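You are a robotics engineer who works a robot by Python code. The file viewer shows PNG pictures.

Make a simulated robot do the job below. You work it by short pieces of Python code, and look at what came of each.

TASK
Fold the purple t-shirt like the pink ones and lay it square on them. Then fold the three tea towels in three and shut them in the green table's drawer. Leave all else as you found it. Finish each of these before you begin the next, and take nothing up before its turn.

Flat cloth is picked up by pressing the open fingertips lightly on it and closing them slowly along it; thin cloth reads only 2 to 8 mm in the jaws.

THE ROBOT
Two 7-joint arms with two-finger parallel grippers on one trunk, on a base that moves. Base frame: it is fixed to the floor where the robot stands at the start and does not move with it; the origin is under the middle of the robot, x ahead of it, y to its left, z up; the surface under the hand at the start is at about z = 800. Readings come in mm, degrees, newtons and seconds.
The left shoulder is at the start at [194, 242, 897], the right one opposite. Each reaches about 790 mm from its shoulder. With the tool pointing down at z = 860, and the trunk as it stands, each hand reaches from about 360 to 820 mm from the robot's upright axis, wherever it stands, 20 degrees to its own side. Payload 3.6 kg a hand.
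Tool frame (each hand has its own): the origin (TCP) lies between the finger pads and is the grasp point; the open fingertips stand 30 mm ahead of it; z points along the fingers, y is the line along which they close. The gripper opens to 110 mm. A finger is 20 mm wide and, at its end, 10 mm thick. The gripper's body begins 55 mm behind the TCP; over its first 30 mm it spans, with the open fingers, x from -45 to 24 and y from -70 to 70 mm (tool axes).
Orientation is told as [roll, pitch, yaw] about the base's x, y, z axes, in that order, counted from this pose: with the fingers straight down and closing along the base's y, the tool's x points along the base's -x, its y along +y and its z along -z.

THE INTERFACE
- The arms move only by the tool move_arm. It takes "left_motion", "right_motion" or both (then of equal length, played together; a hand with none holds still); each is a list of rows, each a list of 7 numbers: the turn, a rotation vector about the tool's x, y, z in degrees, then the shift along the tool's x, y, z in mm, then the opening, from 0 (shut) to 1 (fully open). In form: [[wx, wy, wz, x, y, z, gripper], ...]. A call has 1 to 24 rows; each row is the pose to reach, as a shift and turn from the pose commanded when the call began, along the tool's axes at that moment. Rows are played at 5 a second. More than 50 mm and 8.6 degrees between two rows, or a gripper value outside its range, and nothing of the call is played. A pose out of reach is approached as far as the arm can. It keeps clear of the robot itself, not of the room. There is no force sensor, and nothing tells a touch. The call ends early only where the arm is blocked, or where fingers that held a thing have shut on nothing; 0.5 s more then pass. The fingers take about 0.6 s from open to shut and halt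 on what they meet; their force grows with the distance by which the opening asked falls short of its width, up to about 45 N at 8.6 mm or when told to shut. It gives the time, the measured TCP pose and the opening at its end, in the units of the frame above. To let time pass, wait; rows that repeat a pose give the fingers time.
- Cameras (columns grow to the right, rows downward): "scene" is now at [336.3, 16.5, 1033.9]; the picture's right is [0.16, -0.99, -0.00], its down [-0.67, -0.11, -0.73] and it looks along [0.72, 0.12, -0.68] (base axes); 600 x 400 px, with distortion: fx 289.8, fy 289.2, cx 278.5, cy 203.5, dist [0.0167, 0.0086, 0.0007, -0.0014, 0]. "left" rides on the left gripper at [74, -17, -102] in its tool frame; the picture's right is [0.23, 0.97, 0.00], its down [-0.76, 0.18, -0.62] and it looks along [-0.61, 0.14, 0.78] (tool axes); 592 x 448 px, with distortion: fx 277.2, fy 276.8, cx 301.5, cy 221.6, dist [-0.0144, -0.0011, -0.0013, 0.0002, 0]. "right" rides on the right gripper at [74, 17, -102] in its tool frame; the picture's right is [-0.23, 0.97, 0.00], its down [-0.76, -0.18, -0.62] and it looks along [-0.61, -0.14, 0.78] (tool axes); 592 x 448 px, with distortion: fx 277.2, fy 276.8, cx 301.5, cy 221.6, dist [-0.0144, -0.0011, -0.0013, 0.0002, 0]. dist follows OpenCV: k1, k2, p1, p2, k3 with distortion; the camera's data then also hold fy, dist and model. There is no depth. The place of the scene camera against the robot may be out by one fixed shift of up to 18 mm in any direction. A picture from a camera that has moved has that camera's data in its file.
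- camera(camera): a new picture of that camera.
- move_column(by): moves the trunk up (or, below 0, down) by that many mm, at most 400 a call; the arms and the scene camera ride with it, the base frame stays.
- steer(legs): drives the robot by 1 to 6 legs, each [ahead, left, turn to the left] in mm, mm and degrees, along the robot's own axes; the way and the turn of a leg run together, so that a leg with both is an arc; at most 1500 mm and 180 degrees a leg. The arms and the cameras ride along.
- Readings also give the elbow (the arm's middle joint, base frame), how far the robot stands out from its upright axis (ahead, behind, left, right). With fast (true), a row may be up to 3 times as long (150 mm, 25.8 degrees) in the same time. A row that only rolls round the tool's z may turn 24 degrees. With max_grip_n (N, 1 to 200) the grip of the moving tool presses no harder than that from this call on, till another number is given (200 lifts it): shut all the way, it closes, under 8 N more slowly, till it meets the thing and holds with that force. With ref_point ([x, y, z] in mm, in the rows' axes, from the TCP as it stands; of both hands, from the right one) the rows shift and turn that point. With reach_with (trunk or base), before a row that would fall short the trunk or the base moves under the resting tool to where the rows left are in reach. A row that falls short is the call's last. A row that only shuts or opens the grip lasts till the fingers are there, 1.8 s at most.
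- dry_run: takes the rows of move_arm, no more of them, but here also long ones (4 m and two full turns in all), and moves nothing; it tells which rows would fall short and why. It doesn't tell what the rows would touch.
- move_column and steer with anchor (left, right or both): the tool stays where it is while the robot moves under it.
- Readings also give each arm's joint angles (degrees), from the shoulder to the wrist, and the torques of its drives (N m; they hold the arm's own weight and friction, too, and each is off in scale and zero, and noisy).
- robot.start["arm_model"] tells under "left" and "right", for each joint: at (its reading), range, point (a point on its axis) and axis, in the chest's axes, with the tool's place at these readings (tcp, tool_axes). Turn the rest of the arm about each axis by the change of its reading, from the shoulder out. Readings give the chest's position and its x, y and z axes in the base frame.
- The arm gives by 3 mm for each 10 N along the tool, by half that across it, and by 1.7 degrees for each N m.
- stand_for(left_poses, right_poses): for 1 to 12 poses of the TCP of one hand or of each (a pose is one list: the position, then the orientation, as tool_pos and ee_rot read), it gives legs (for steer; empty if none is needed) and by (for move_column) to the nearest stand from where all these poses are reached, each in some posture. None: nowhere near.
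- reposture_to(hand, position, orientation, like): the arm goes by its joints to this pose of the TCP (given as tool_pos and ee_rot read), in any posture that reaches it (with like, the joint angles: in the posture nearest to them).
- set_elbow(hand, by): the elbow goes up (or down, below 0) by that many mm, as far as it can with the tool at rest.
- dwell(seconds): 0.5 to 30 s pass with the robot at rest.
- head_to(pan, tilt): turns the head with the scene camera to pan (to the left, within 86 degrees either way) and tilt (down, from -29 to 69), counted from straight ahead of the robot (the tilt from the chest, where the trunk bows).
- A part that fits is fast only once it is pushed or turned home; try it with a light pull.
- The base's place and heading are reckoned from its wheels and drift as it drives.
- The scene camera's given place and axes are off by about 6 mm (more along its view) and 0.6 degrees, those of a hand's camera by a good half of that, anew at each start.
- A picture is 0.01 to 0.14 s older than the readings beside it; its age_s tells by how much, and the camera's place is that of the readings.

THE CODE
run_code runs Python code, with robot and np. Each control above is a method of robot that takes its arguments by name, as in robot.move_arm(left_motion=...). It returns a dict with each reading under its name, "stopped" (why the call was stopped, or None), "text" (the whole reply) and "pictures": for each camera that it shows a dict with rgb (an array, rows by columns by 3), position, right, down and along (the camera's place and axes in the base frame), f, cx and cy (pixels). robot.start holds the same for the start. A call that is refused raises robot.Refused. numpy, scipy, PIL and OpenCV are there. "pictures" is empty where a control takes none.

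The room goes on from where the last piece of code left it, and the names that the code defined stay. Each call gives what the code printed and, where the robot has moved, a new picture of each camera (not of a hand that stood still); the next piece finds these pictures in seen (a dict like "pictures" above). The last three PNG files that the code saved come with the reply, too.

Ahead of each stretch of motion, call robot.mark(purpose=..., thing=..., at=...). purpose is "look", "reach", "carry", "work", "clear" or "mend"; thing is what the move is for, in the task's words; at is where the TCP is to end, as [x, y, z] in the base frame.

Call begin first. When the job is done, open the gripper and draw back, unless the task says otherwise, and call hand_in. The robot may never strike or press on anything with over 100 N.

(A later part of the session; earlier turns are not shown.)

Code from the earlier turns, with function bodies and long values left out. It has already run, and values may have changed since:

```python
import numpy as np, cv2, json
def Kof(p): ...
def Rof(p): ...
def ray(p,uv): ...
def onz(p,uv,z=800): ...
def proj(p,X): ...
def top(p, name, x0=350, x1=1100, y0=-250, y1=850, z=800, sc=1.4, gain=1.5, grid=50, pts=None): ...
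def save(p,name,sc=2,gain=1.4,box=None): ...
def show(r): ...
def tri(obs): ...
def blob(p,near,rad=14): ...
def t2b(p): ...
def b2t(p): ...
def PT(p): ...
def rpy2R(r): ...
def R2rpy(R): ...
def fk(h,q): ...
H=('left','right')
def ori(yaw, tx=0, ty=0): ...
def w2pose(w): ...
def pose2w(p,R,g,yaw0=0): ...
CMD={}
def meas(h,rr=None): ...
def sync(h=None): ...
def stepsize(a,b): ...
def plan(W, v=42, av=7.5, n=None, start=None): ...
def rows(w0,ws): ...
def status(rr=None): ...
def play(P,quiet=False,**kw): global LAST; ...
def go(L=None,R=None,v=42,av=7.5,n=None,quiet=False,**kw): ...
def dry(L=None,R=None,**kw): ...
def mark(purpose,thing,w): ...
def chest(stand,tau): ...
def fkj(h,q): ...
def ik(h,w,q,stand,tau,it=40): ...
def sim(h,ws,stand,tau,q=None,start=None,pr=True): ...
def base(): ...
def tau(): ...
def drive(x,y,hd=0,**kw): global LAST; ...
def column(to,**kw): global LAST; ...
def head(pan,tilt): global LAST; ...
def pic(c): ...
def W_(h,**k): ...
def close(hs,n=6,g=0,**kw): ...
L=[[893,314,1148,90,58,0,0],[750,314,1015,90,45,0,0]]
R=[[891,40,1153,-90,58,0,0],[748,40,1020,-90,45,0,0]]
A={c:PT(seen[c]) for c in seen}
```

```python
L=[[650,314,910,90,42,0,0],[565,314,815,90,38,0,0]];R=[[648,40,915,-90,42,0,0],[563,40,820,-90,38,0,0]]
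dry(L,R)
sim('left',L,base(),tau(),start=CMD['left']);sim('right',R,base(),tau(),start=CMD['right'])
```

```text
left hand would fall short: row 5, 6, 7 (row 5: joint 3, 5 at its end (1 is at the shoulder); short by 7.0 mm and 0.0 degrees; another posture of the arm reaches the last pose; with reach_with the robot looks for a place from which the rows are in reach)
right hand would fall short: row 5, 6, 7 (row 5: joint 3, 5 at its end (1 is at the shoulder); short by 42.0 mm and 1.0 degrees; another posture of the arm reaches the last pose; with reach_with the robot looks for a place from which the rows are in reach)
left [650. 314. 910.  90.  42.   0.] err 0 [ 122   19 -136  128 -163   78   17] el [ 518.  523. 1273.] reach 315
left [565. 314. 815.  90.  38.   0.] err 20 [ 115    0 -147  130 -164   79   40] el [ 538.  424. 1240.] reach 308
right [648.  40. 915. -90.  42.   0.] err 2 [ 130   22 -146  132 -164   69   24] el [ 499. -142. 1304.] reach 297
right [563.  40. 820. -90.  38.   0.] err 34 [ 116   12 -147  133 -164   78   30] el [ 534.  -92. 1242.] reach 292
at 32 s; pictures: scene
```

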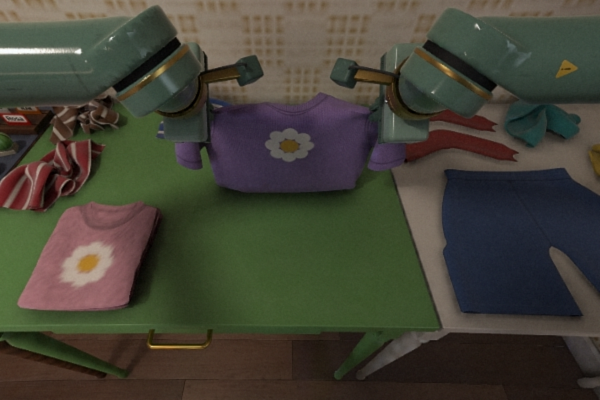

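```python
go([[650,314,910,90,32,0,0],[565,314,817,90,22,0,0]],[[648,40,915,-90,32,0,0],[563,40,822,-90,22,0,0]],v=24)
```

```text
left cmd [565. 314. 817.  90.  22.   0.   0.] meas [565.6 313.9 817.   89.9  21.8  -0.    3. ] q [  92   32 -116  128 -164   92  -10] tq [11.31, 1.17, 6.1, 1.73]
right cmd [563.  40. 822. -90.  22.   0.   0.] meas [563.8  40.1 821.5 -89.9  22.1  -0.1   3.4] q [  95   40 -120  132 -164   88  -10] tq [11.46, -0.47, 5.31, 3.03]
base [160.1 200.2] 0.0 trunk [-290.0, 474.0] t 35.1 stopped None
at 35 s; pictures: scene, right, left
```

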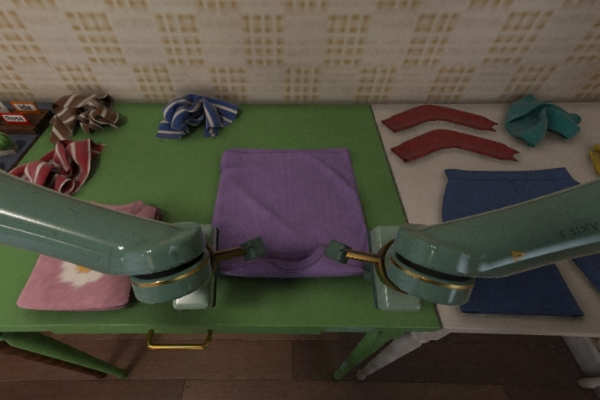

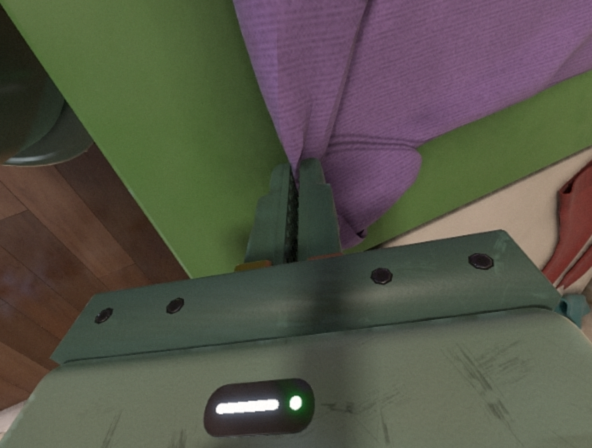

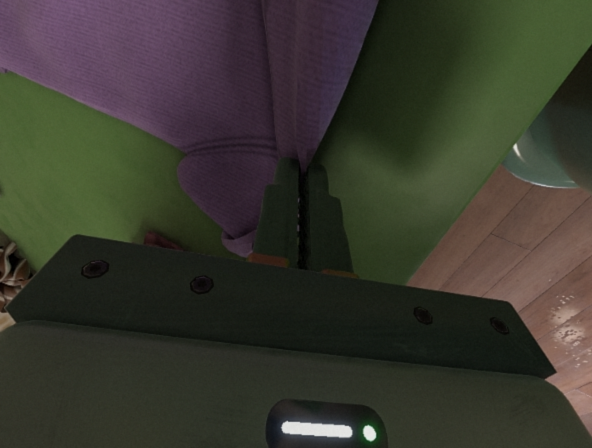

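```python
A={c:PT(seen[c]) for c in seen}
top(A['scene'],'a.png',x0=400,x1=1050,y0=-150,y1=650,sc=1.5,z=801)
top(A['left'],'b.png',x0=450,x1=750,y0=220,y1=480,sc=3.5,z=797,grid=20,gain=1.8)
top(A['right'],'c.png',x0=450,x1=750,y0=-120,y1=140,sc=3.5,z=802,grid=20)
```

```text
at 35 s; pictures: a.png, b.png, c.png
```

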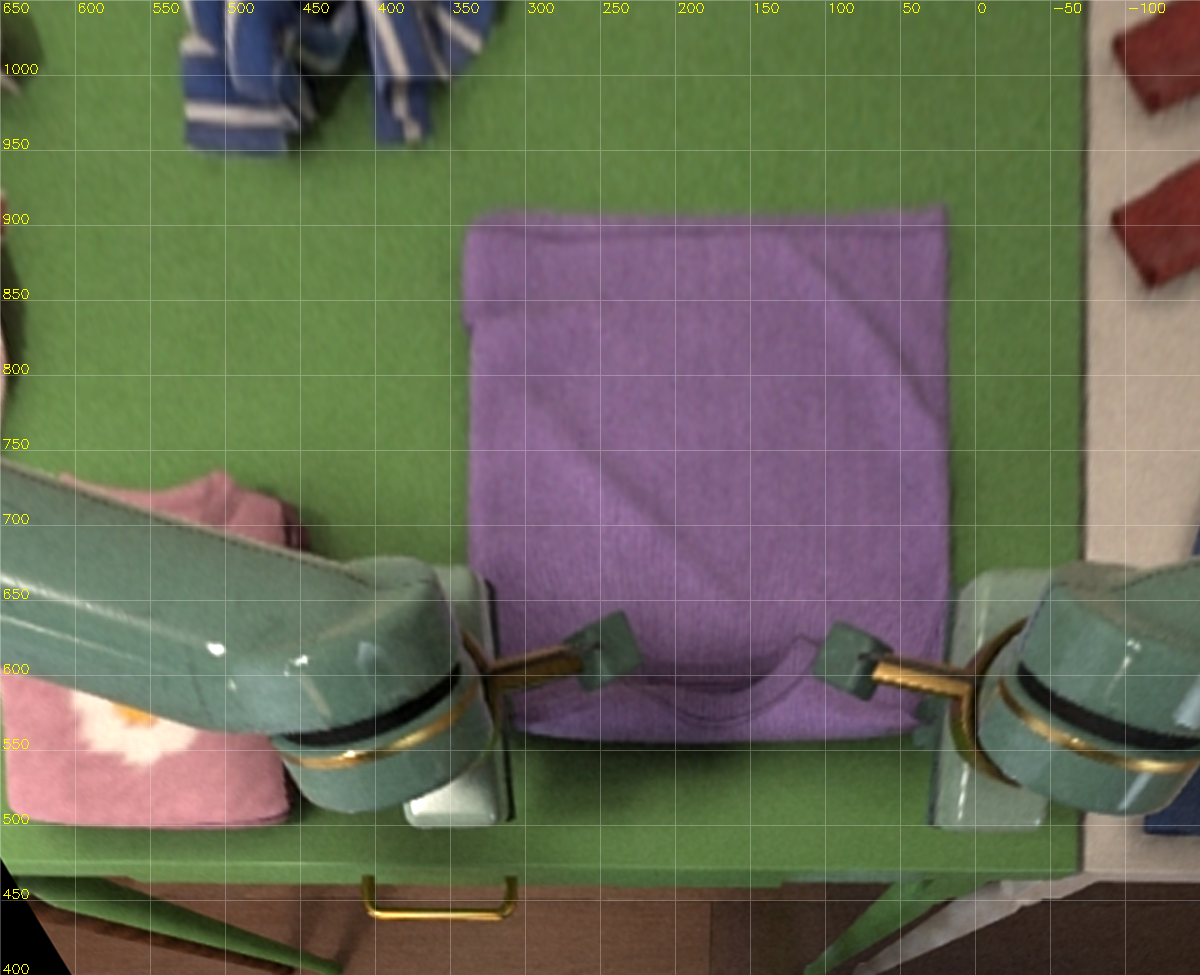

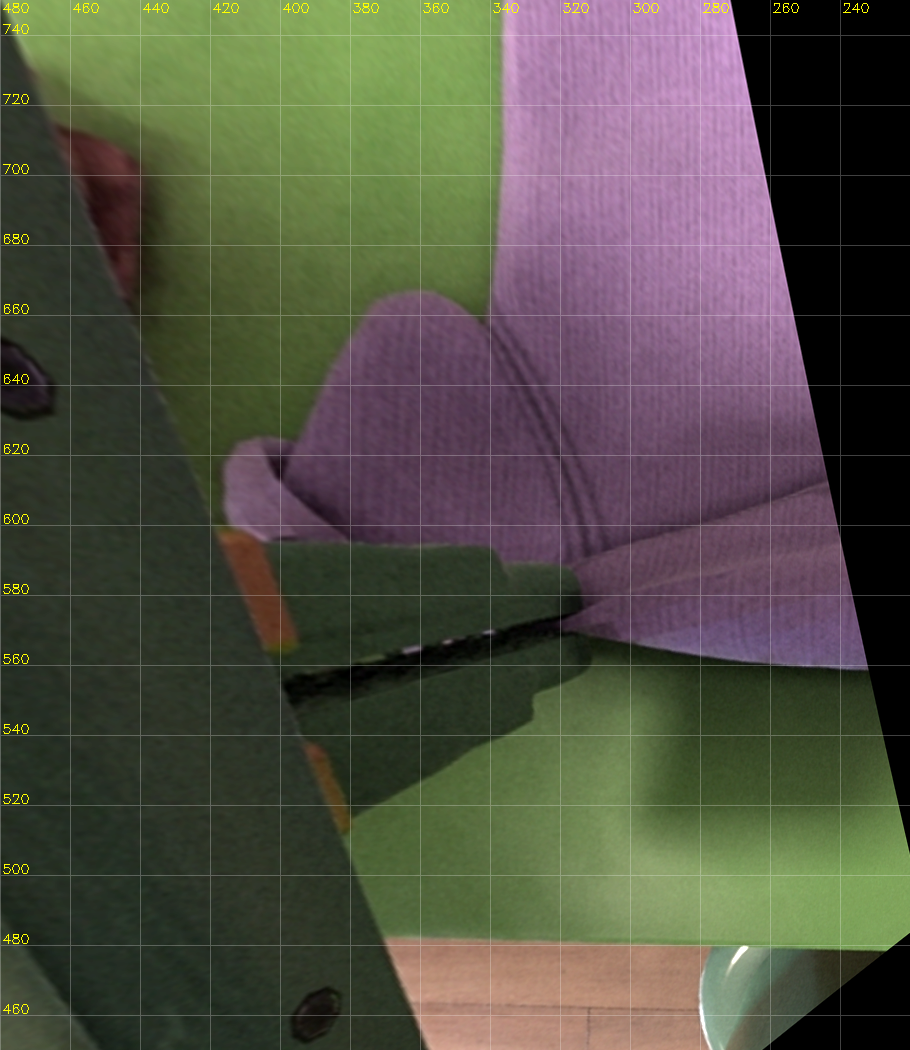

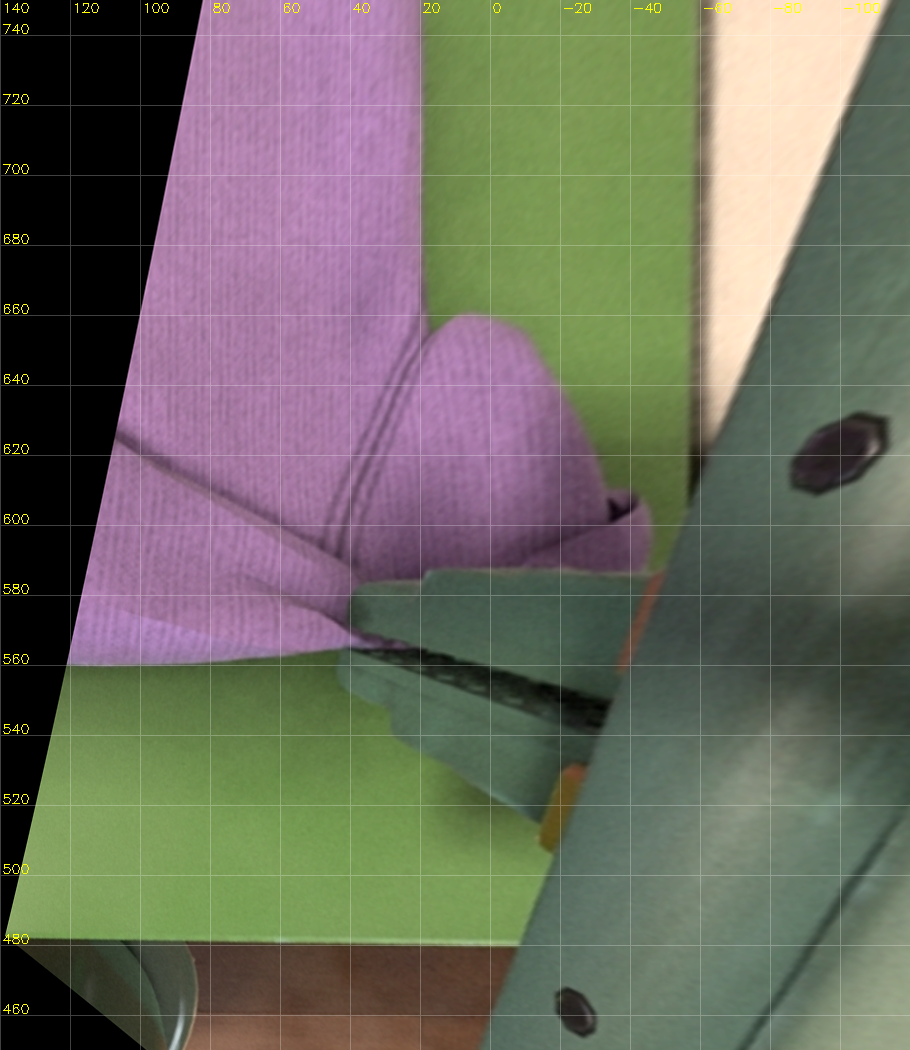

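```python
mark('clear','purple t-shirt',[560,400,980])
L=[[562,314,815,90,20,0,22],[505,314,815,90,0,0,26],[500,330,860,85,0,0,35],[560,400,950,60,0,0,45]]
R=[[560,40,820,-90,20,0,22],[503,40,820,-90,0,0,26],[500,24,865,-85,0,0,35],[560,-50,950,-60,0,0,45]]
dry(L,R)
go(L,R,v=[20,16,30,42],n=[2,0,0,0])
A={c:pic(c) for c in('scene','left','right')}
top(A['scene'],'a.png',x0=400,x1=1050,y0=-150,y1=650,sc=1.7,z=801)
```

```text
every row is in reach
left cmd [560. 400. 950.  60.   0.   0.  45.] meas [560.7 400.7 950.4  59.9  -0.2   0.1  45. ] q [ 114   51 -107  126 -115   96  -76] tq [10.9, -0.29, 6.81, -0.82]
right cmd [560. -50. 950. -60.   0.   0.  45.] meas [560.9 -50.3 949.9 -60.   -0.1  -0.1  43.5] q [ 119   58 -114  127 -114   94  -82] tq [12.03, -2.88, 6.11, 0.47]
base [160.1 200.2] 0.0 trunk [-290.0, 474.0] t 38.2 stopped None
at 38 s; pictures: scene, right, left, a.png
```

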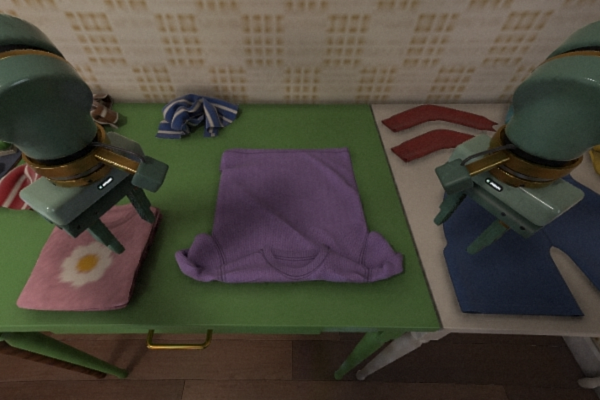

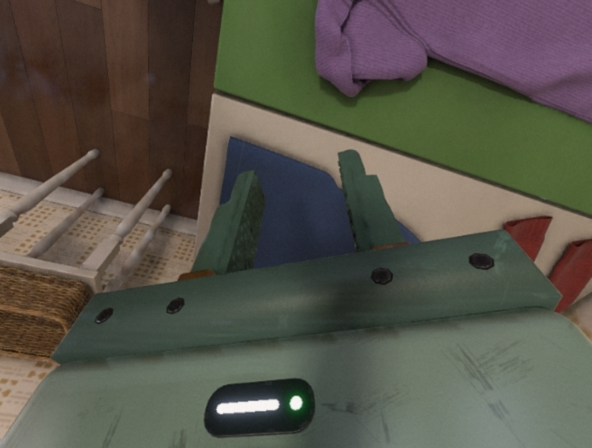

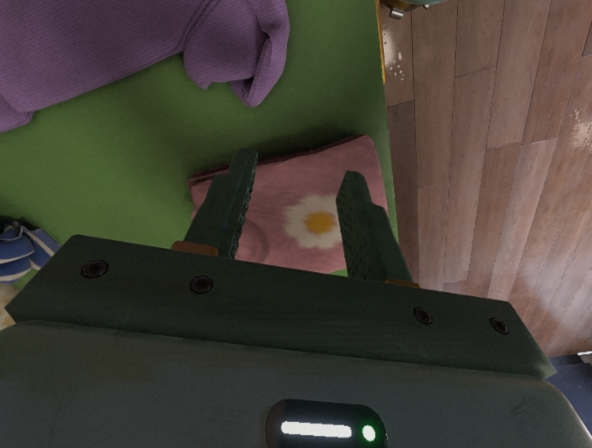

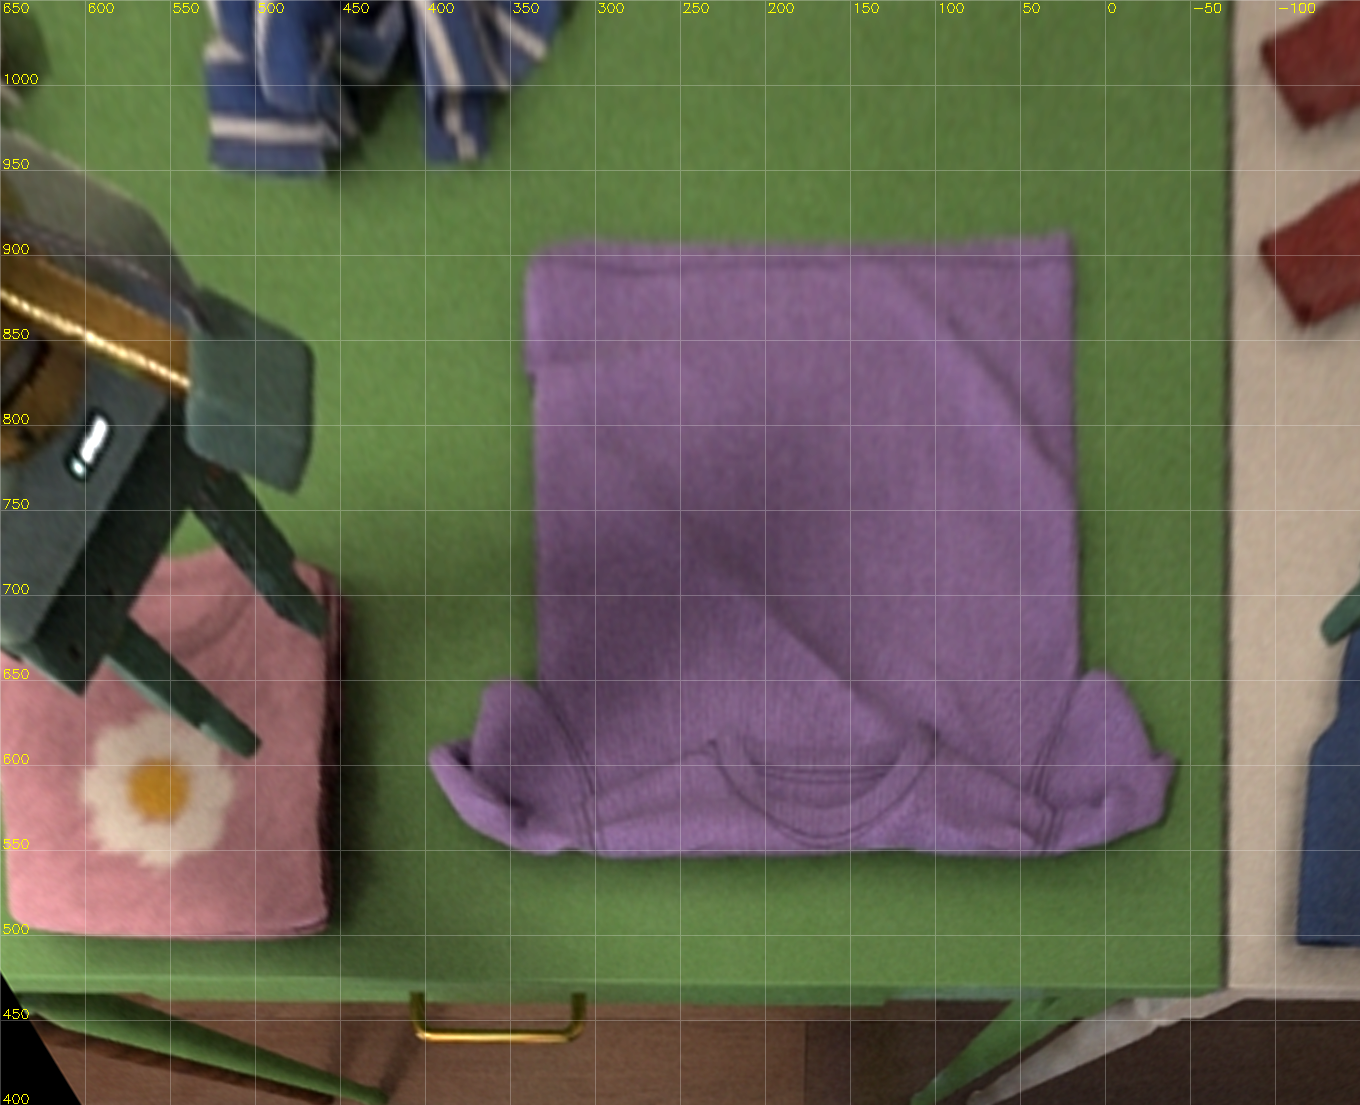

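```python
status()
A={c:pic(c) for c in('scene','left','right')}
save(A['scene'],'a.png',6,gain=1.8,box=(160,135,420,300))
save(A['left'],'b.png',6,gain=2.4,box=(100,0,320,140))
save(A['right'],'c.png',6,gain=1.6,box=(280,0,500,140))
```

```text
left cmd [560. 400. 950.  60.   0.   0.  45.] meas [560.7 400.7 950.4  59.9  -0.2   0.1  45. ] q [ 114   51 -107  126 -115   96  -76] tq [10.9, -0.29, 6.81, -0.82]
right cmd [560. -50. 950. -60.   0.   0.  45.] meas [560.9 -50.3 949.9 -60.   -0.1  -0.1  43.5] q [ 119   58 -114  127 -114   94  -82] tq [12.03, -2.88, 6.11, 0.47]
base [160.1 200.2] 0.0 trunk [-290.0, 474.0] t 38.2 stopped None
at 38 s; pictures: a.png, b.png, c.png
```

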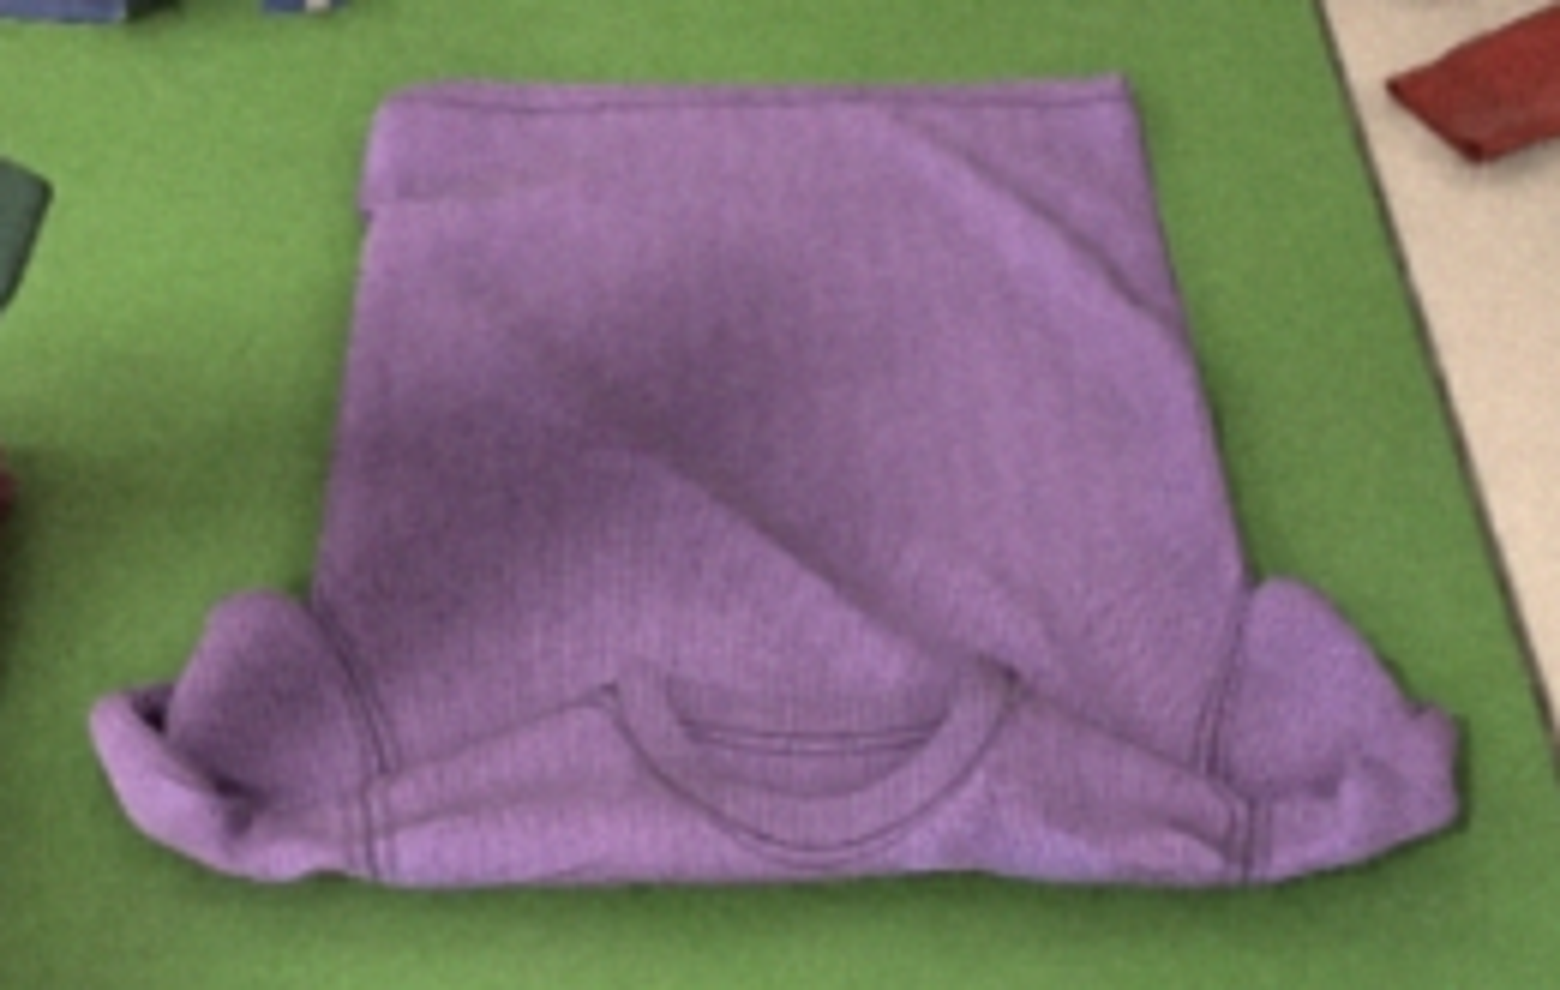

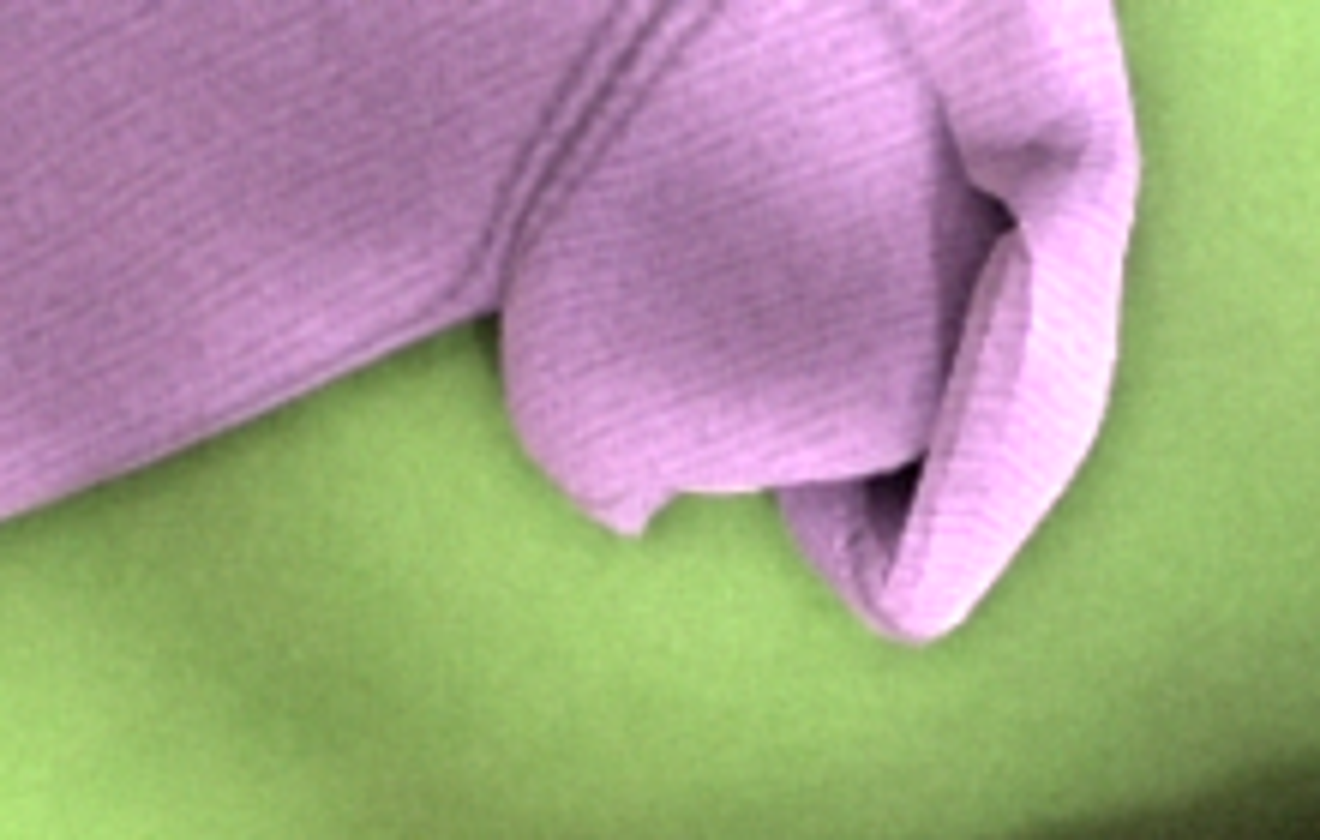

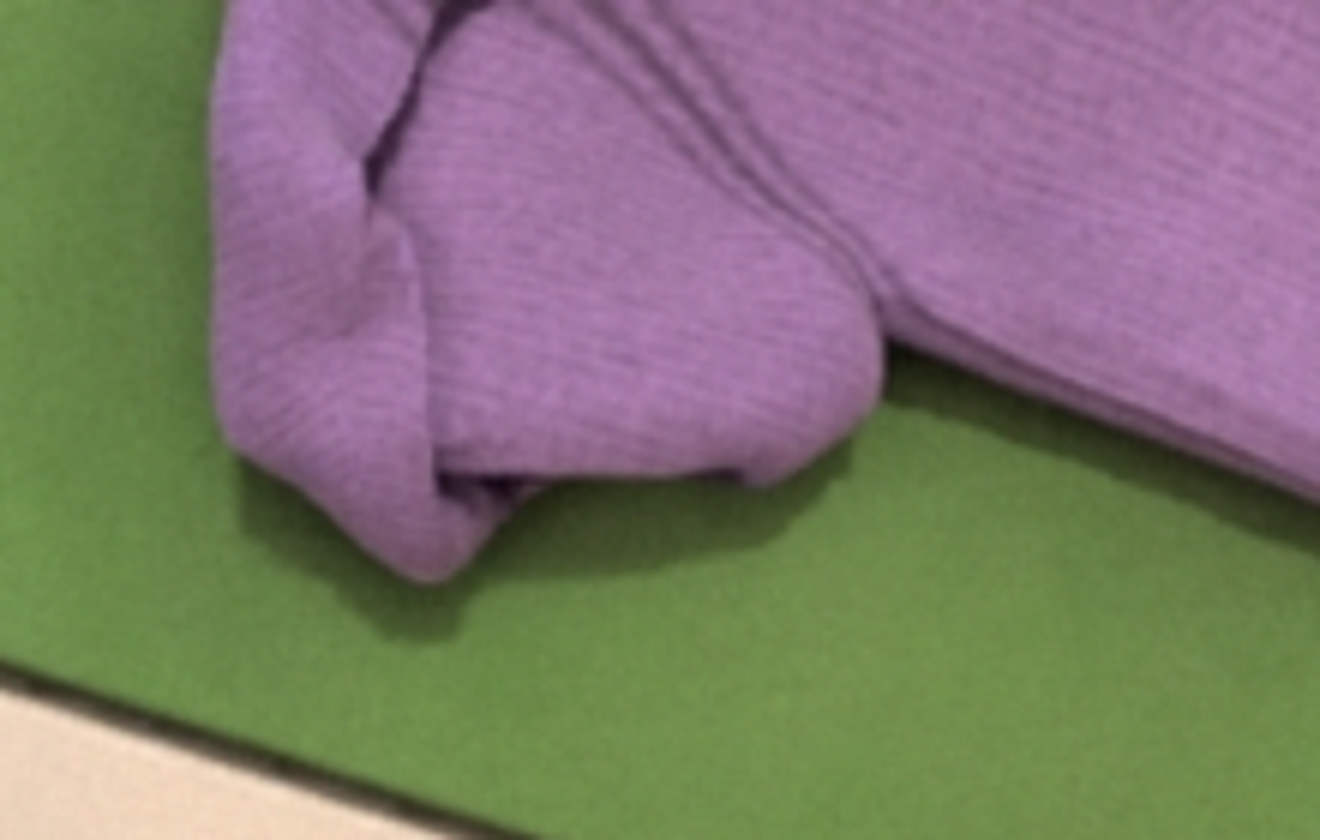

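```python
mark('mend','purple t-shirt',[598,167,835])
L=[[730,270,880,60,0,0,45],[785,200,799,60,0,0,45]]
R=[[585,110,880,-20,0,0,95],[598,167,806,0,0,0,110]]
dry(L,R)
go(L,R,v=[42,25])
A={c:pic(c) for c in('scene','left','right')}
top(A['right'],'a.png',x0=480,x1=720,y0=20,y1=320,sc=3.5,z=805,grid=20)
```

```text
left hand would fall short: row 9 (row 9: the arm is stretched; short by 19.0 mm and 0.0 degrees; the last pose is in reach with the trunk moved by -150.0 mm; with reach_with the robot looks for a place from which the rows are in reach)
!! t: 40.9
left_tool_pos: [805.1, 60.3, 846.5]
left_ee_rot: [0.1, 0.1, 49.2]
left_grip_width: 45.0
left_joint angles: [86.3, -15.7, -102.6, 13.6, -110.8, 90.8, -116.9]
left_joint torques: [16.93, -1.32, 2.08, -1.07, 0.06, -0.11, 0.06]
left_elbow: [575.2, 221.8, 1104.1]
left hand out of reach, approached as far as the arm can: row 11 (row 11: the arm is stretched; short by 22.0 mm and 0.0 degrees)
right_tool_pos: [619.5, 50.3, 835.5]
right_ee_rot: [-0.3, 0.1, -10.9]
right_grip_width: 109.6
right_joint angles: [98.3, 12.1, -117.0, 96.3, -114.8, 74.8, -115.8]
right_joint torques: [15.01, -0.79, 6.1, 1.15, 0.06, -0.14, 0.08]
right_elbow: [522.1, -187.1, 1157.8]
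left joints allow a turn about the tool's z of: [60.0, -290.0]
right joints allow a turn about the tool's z of: [320.0, -60.0]
trunk travel left (down, up): [-290.0, 474.0]
robot x, y, heading: [195.1, 166.3, -10.9]
stands out: [680.0, 300.0, 310.0, 350.0]
chest position: [252.1, 151.8, 1177.2]
chest axes: [[0.9698, -0.1872, -0.1564], [0.1896, 0.9819, 0.0005], [0.1534, -0.0302, 0.9877]]
head pan, tilt: [0.1, 52.1]
left cmd [779.1 211.4 816.5  60.1  -0.1  -0.   45. ] meas [779.1 211.4 816.5  60.1  -0.1  -0.   45. ] q [  86  -16 -103   14 -111   91 -117] tq [16.93, -1.32, 2.08, -1.07]
right cmd [598.8 166.4 805.5   0.   -0.1  -0.3 110. ] meas [598.8 166.4 805.5   0.   -0.1  -0.3 109.6] q [  98   12 -117   96 -115   75 -116] tq [15.01, -0.79, 6.1, 1.15]
base [160.1 200.2] 0.0 trunk [-290.0, 474.0] t 40.9 stopped None
Traceback (most recent call last):
  File "code22", line 6, in <module>
    go(L,R,v=[42,25])
    ~~^^^^^^^^^^^^^^^
  File "code8", line 81, in go
    return play(plan(W,v,av,n),quiet,**kw)
  File "code8", line 76, in play
    status(); raise RuntimeError('stopped')
              ^^^^^^^^^^^^^^^^^^^^^^^^^^^^^
RuntimeError: stopped
at 41 s; pictures: scene, right, left
```

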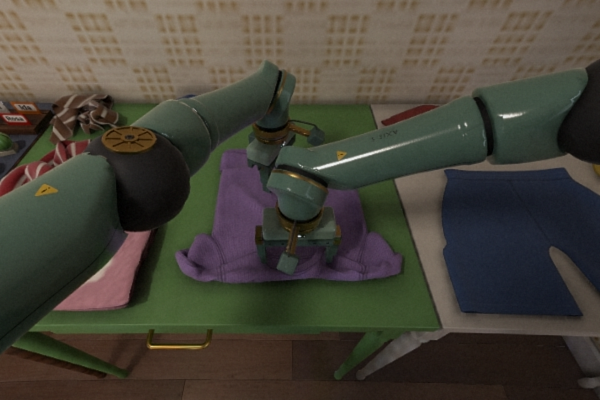

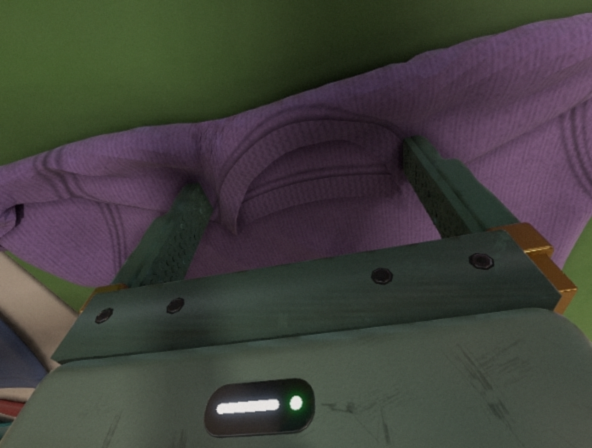

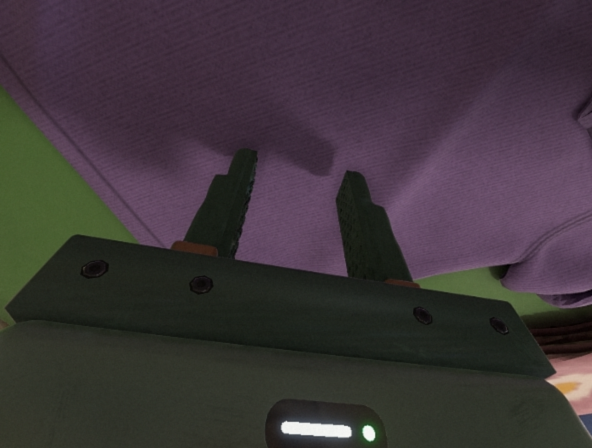

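```python
def go(L=None,R=None,v=42,av=7.5,n=None,quiet=False,check=True,**kw):
    W={h:w for h,w in zip(H,(L,R)) if w is not None}
    P=plan(W,v,av,n)
    if check:
        N=len(next(iter(P.values()))); ii=np.unique(np.round(np.linspace(0,N-1,min(N,24))).astype(int))
        rr=robot.dry_run(**{h+'_motion':rows(CMD[h],P[h][ii]) for h in P})
        if 'every row is in reach' not in rr['text']:
            print('NOT MOVED:',rr['text']); print({h:P[h][ii] for h in P}); raise RuntimeError('dry')
    return play(P,quiet,**kw)
go([[760,215,810,72,0,0,45],[757,215,797,75,0,0,45]],[[598,167,804,0,0,0,110],[598,167,802.5,0,0,0,110]],v=[20,10])
```

```text
left cmd [757. 215. 797.  75.   0.   0.  45.] meas [757.  215.4 796.8  74.7   0.1   0.2  45. ] q [  88   -5 -108   39 -108   84  -86] tq [16.57, -0.28, 4.03, -0.79]
right cmd [598.  167.  802.5   0.    0.    0.  110. ] meas [598.3 166.9 803.9  -0.   -0.1   0.2 109.6] q [  98   12 -117   97 -115   74 -116] tq [14.13, -0.39, 5.16, 1.88]
base [160.1 200.2] 0.0 trunk [-290.0, 474.0] t 42.2 stopped None
at 42 s; pictures: scene, left
```

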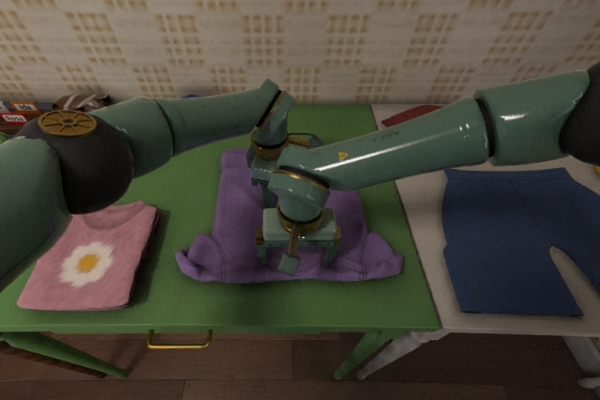

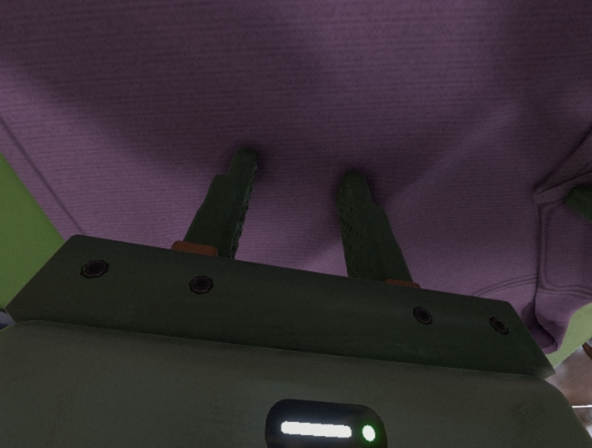

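```python
mark('mend','purple t-shirt',[500,167,833])
go([W_('left',z=794),W_('left',z=794)],[W_('right',x=596,z=803),W_('right',x=505,z=803)],v=14)
```

```text
left cmd [757. 215. 794.  75.   0.   0.  45.] meas [757.3 215.4 795.9  74.7   0.1   0.2  45. ] q [  88   -5 -108   38 -108   85  -86] tq [15.33, 0.12, 3.55, -0.34]
right cmd [505. 167. 803.   0.   0.   0. 110.] meas [505.  167.  803.8   0.1   0.1   0.1 109.6] q [  98   13 -119  115 -126   76  -95] tq [13.35, -0.15, 5.97, 2.52]
base [160.1 200.2] 0.0 trunk [-290.0, 474.0] t 44.3 stopped None
at 44 s; pictures: scene, right
```

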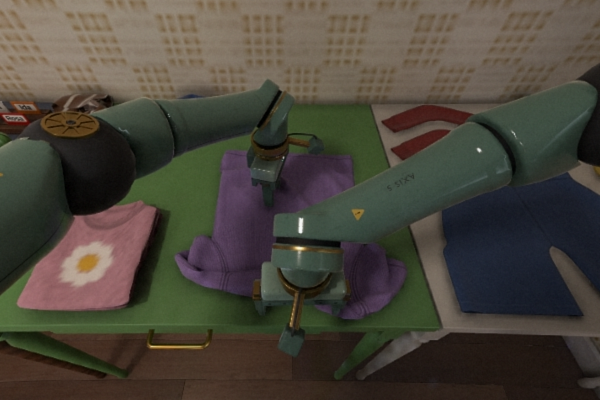

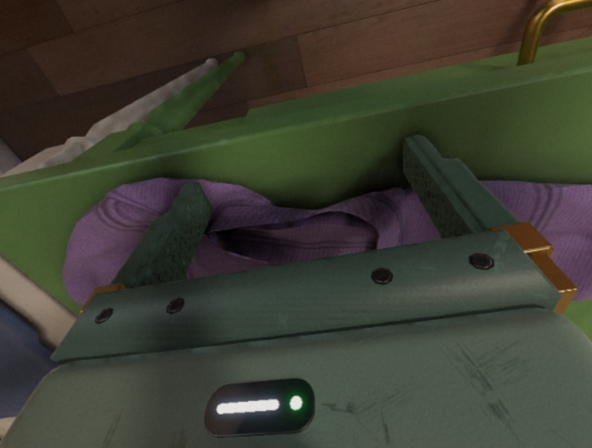

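```python
A={c:pic(c) for c in('scene','left','right')}
save(A['right'],'a.png',2.8,gain=2,box=(30,110,592,330))
save(A['scene'],'b.png',6,gain=1.8,box=(160,190,420,340))
save(A['left'],'c.png',4,gain=2.2,box=(392,0,592,380))
```

```text
at 45 s; pictures: a.png, b.png, c.png
```

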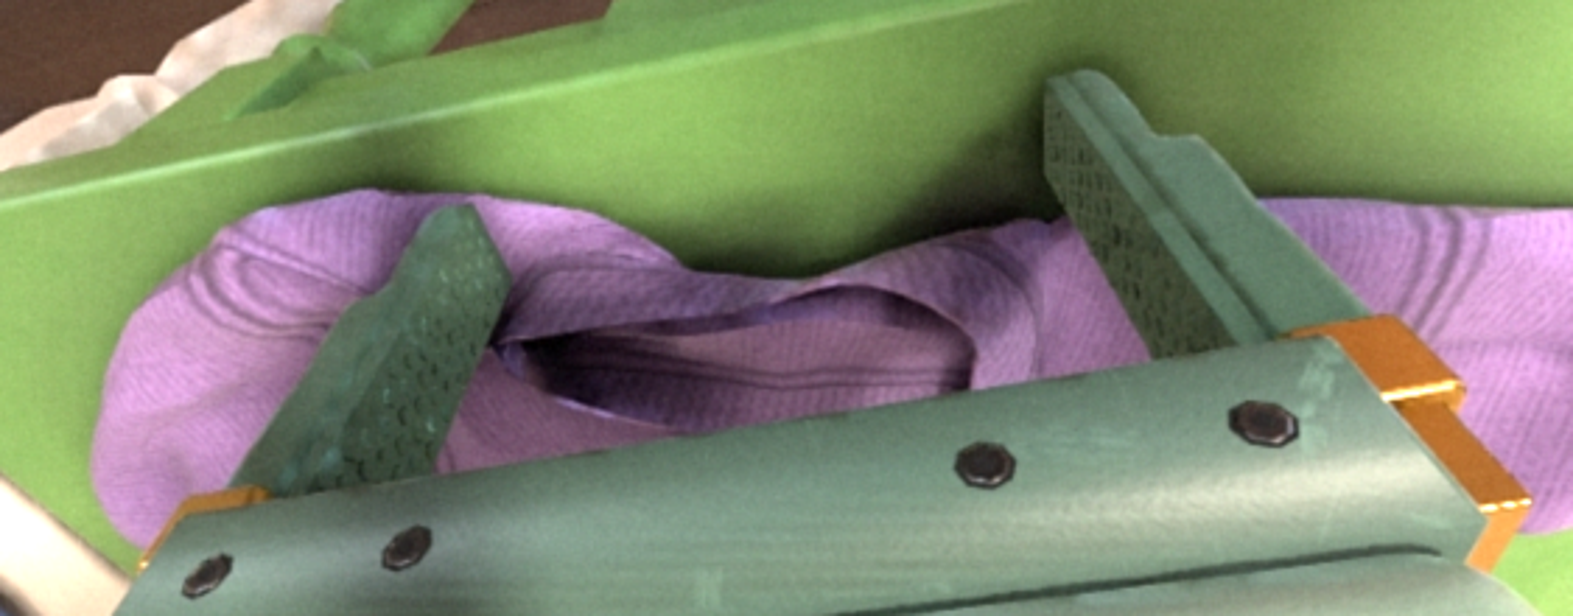

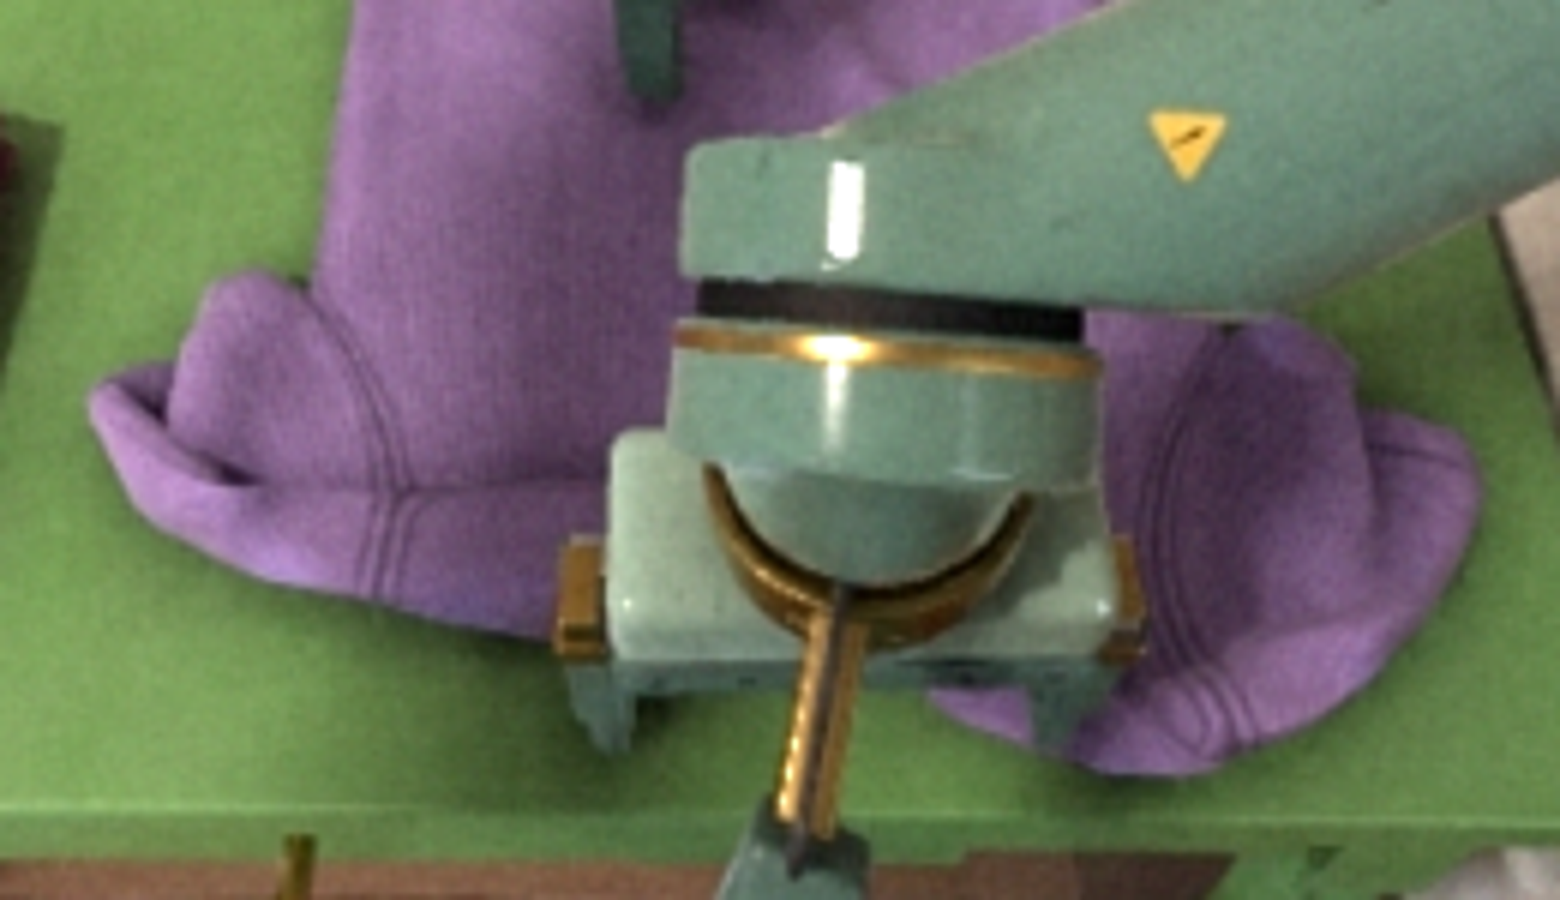

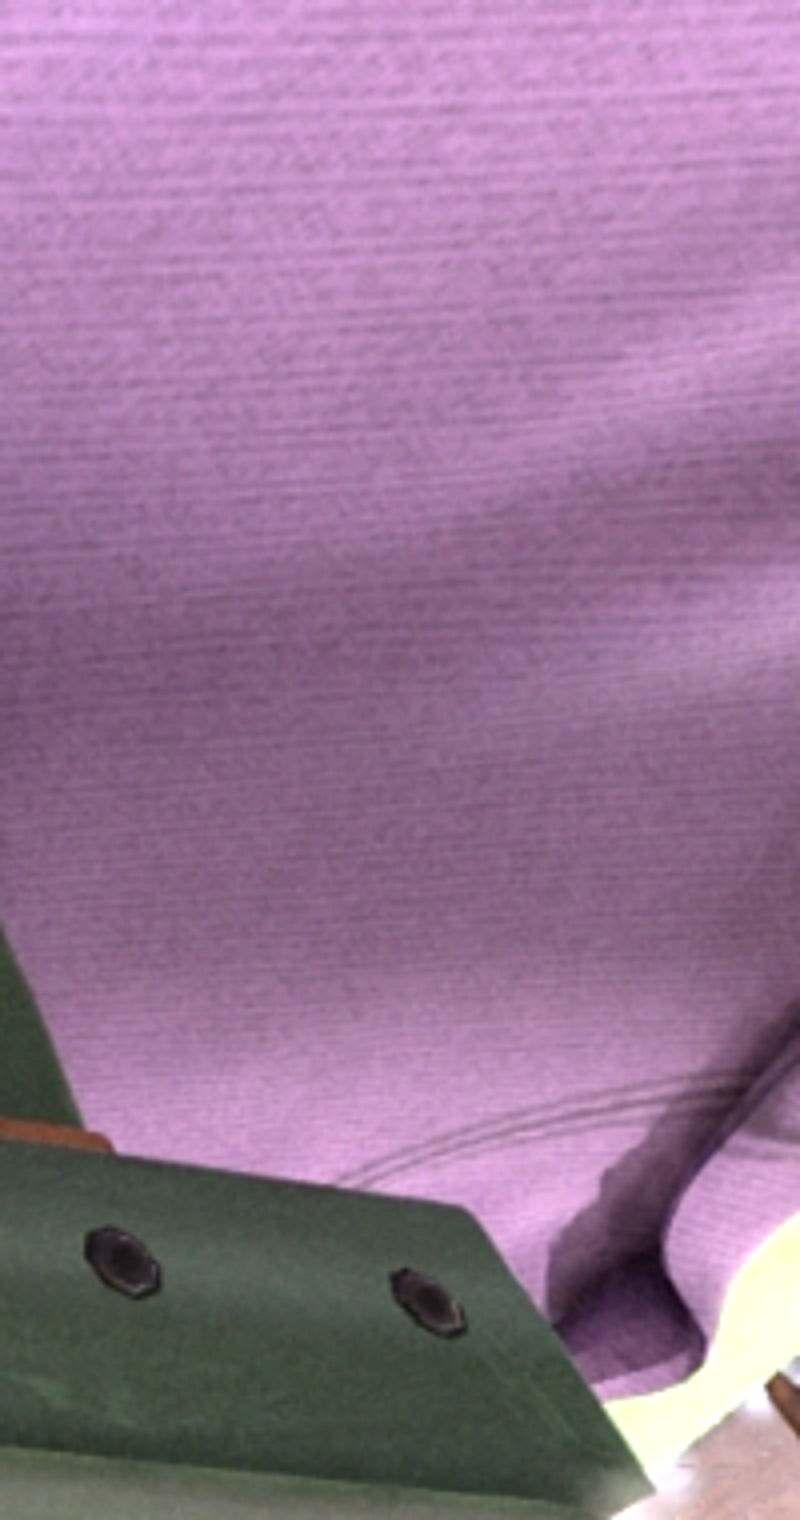

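```python
go(R=[W_('right',x=472,z=802.5),W_('right',x=462,z=830),W_('right',x=520,y=175,z=865,g=100)],v=[12,25,35])
A={c:pic(c) for c in('scene','right')}
top(A['right'],'a.png',x0=440,x1=660,y0=-60,y1=400,sc=3,z=806,grid=20,gain=1.8)
```

```text
left cmd [757. 215. 794.  75.   0.   0.  45.] meas [757.4 215.4 795.9  74.7   0.1   0.2  45. ] q [  88   -5 -108   38 -108   85  -86] tq [15.14, -0.15, 3.53, -0.47]
right cmd [520. 175. 865.   0.   0.   0. 100.] meas [520.  175.2 864.1  -0.1   0.1   0.3  99.9] q [ 105   14 -113  116 -117   80 -100] tq [13.87, -0.6, 6.32, 1.41]
base [160.1 200.2] 0.0 trunk [-290.0, 474.0] t 47.0 stopped None
at 47 s; pictures: scene, right, a.png
```

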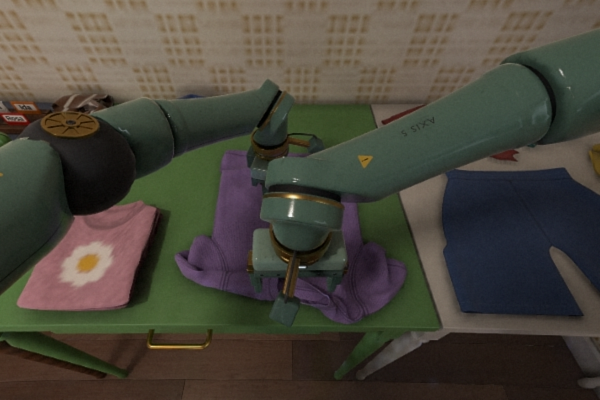

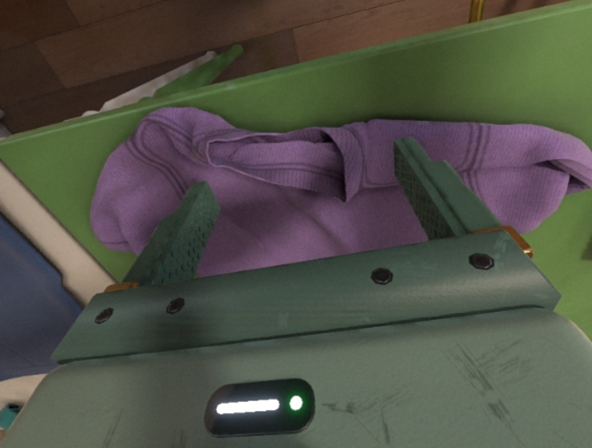

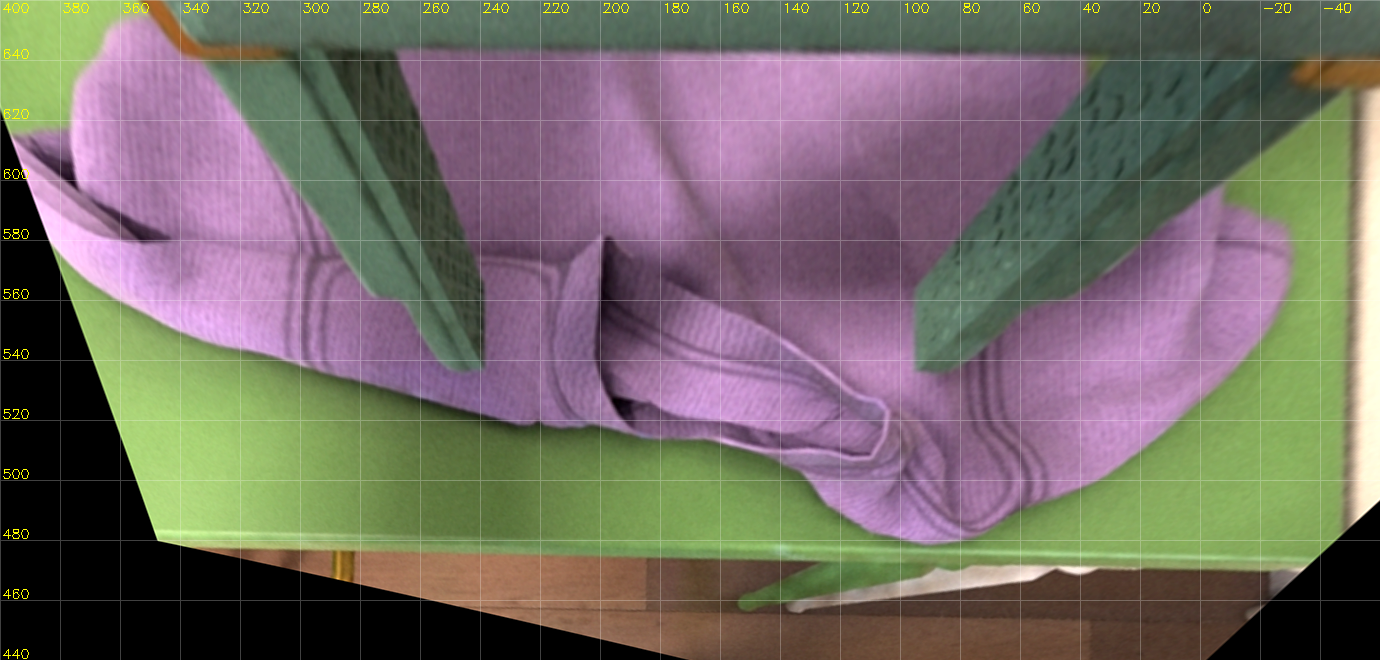

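```python
A['left']=pic('left')
save(A['right'],'a.png',6,gain=2,box=(150,90,420,220))
save(A['left'],'b.png',6,gain=2.2,box=(452,0,592,200))
save(A['scene'],'c.png',10,gain=2,box=(240,260,380,330))
print(A['right']['position'],A['left']['position'],A['scene']['position'])
```

```text
[446.2 191.5 995.8] [754.6 139.5 926.8] [ 334.8  197.3 1304.3]
at 47 s; pictures: a.png, b.png, c.png
```

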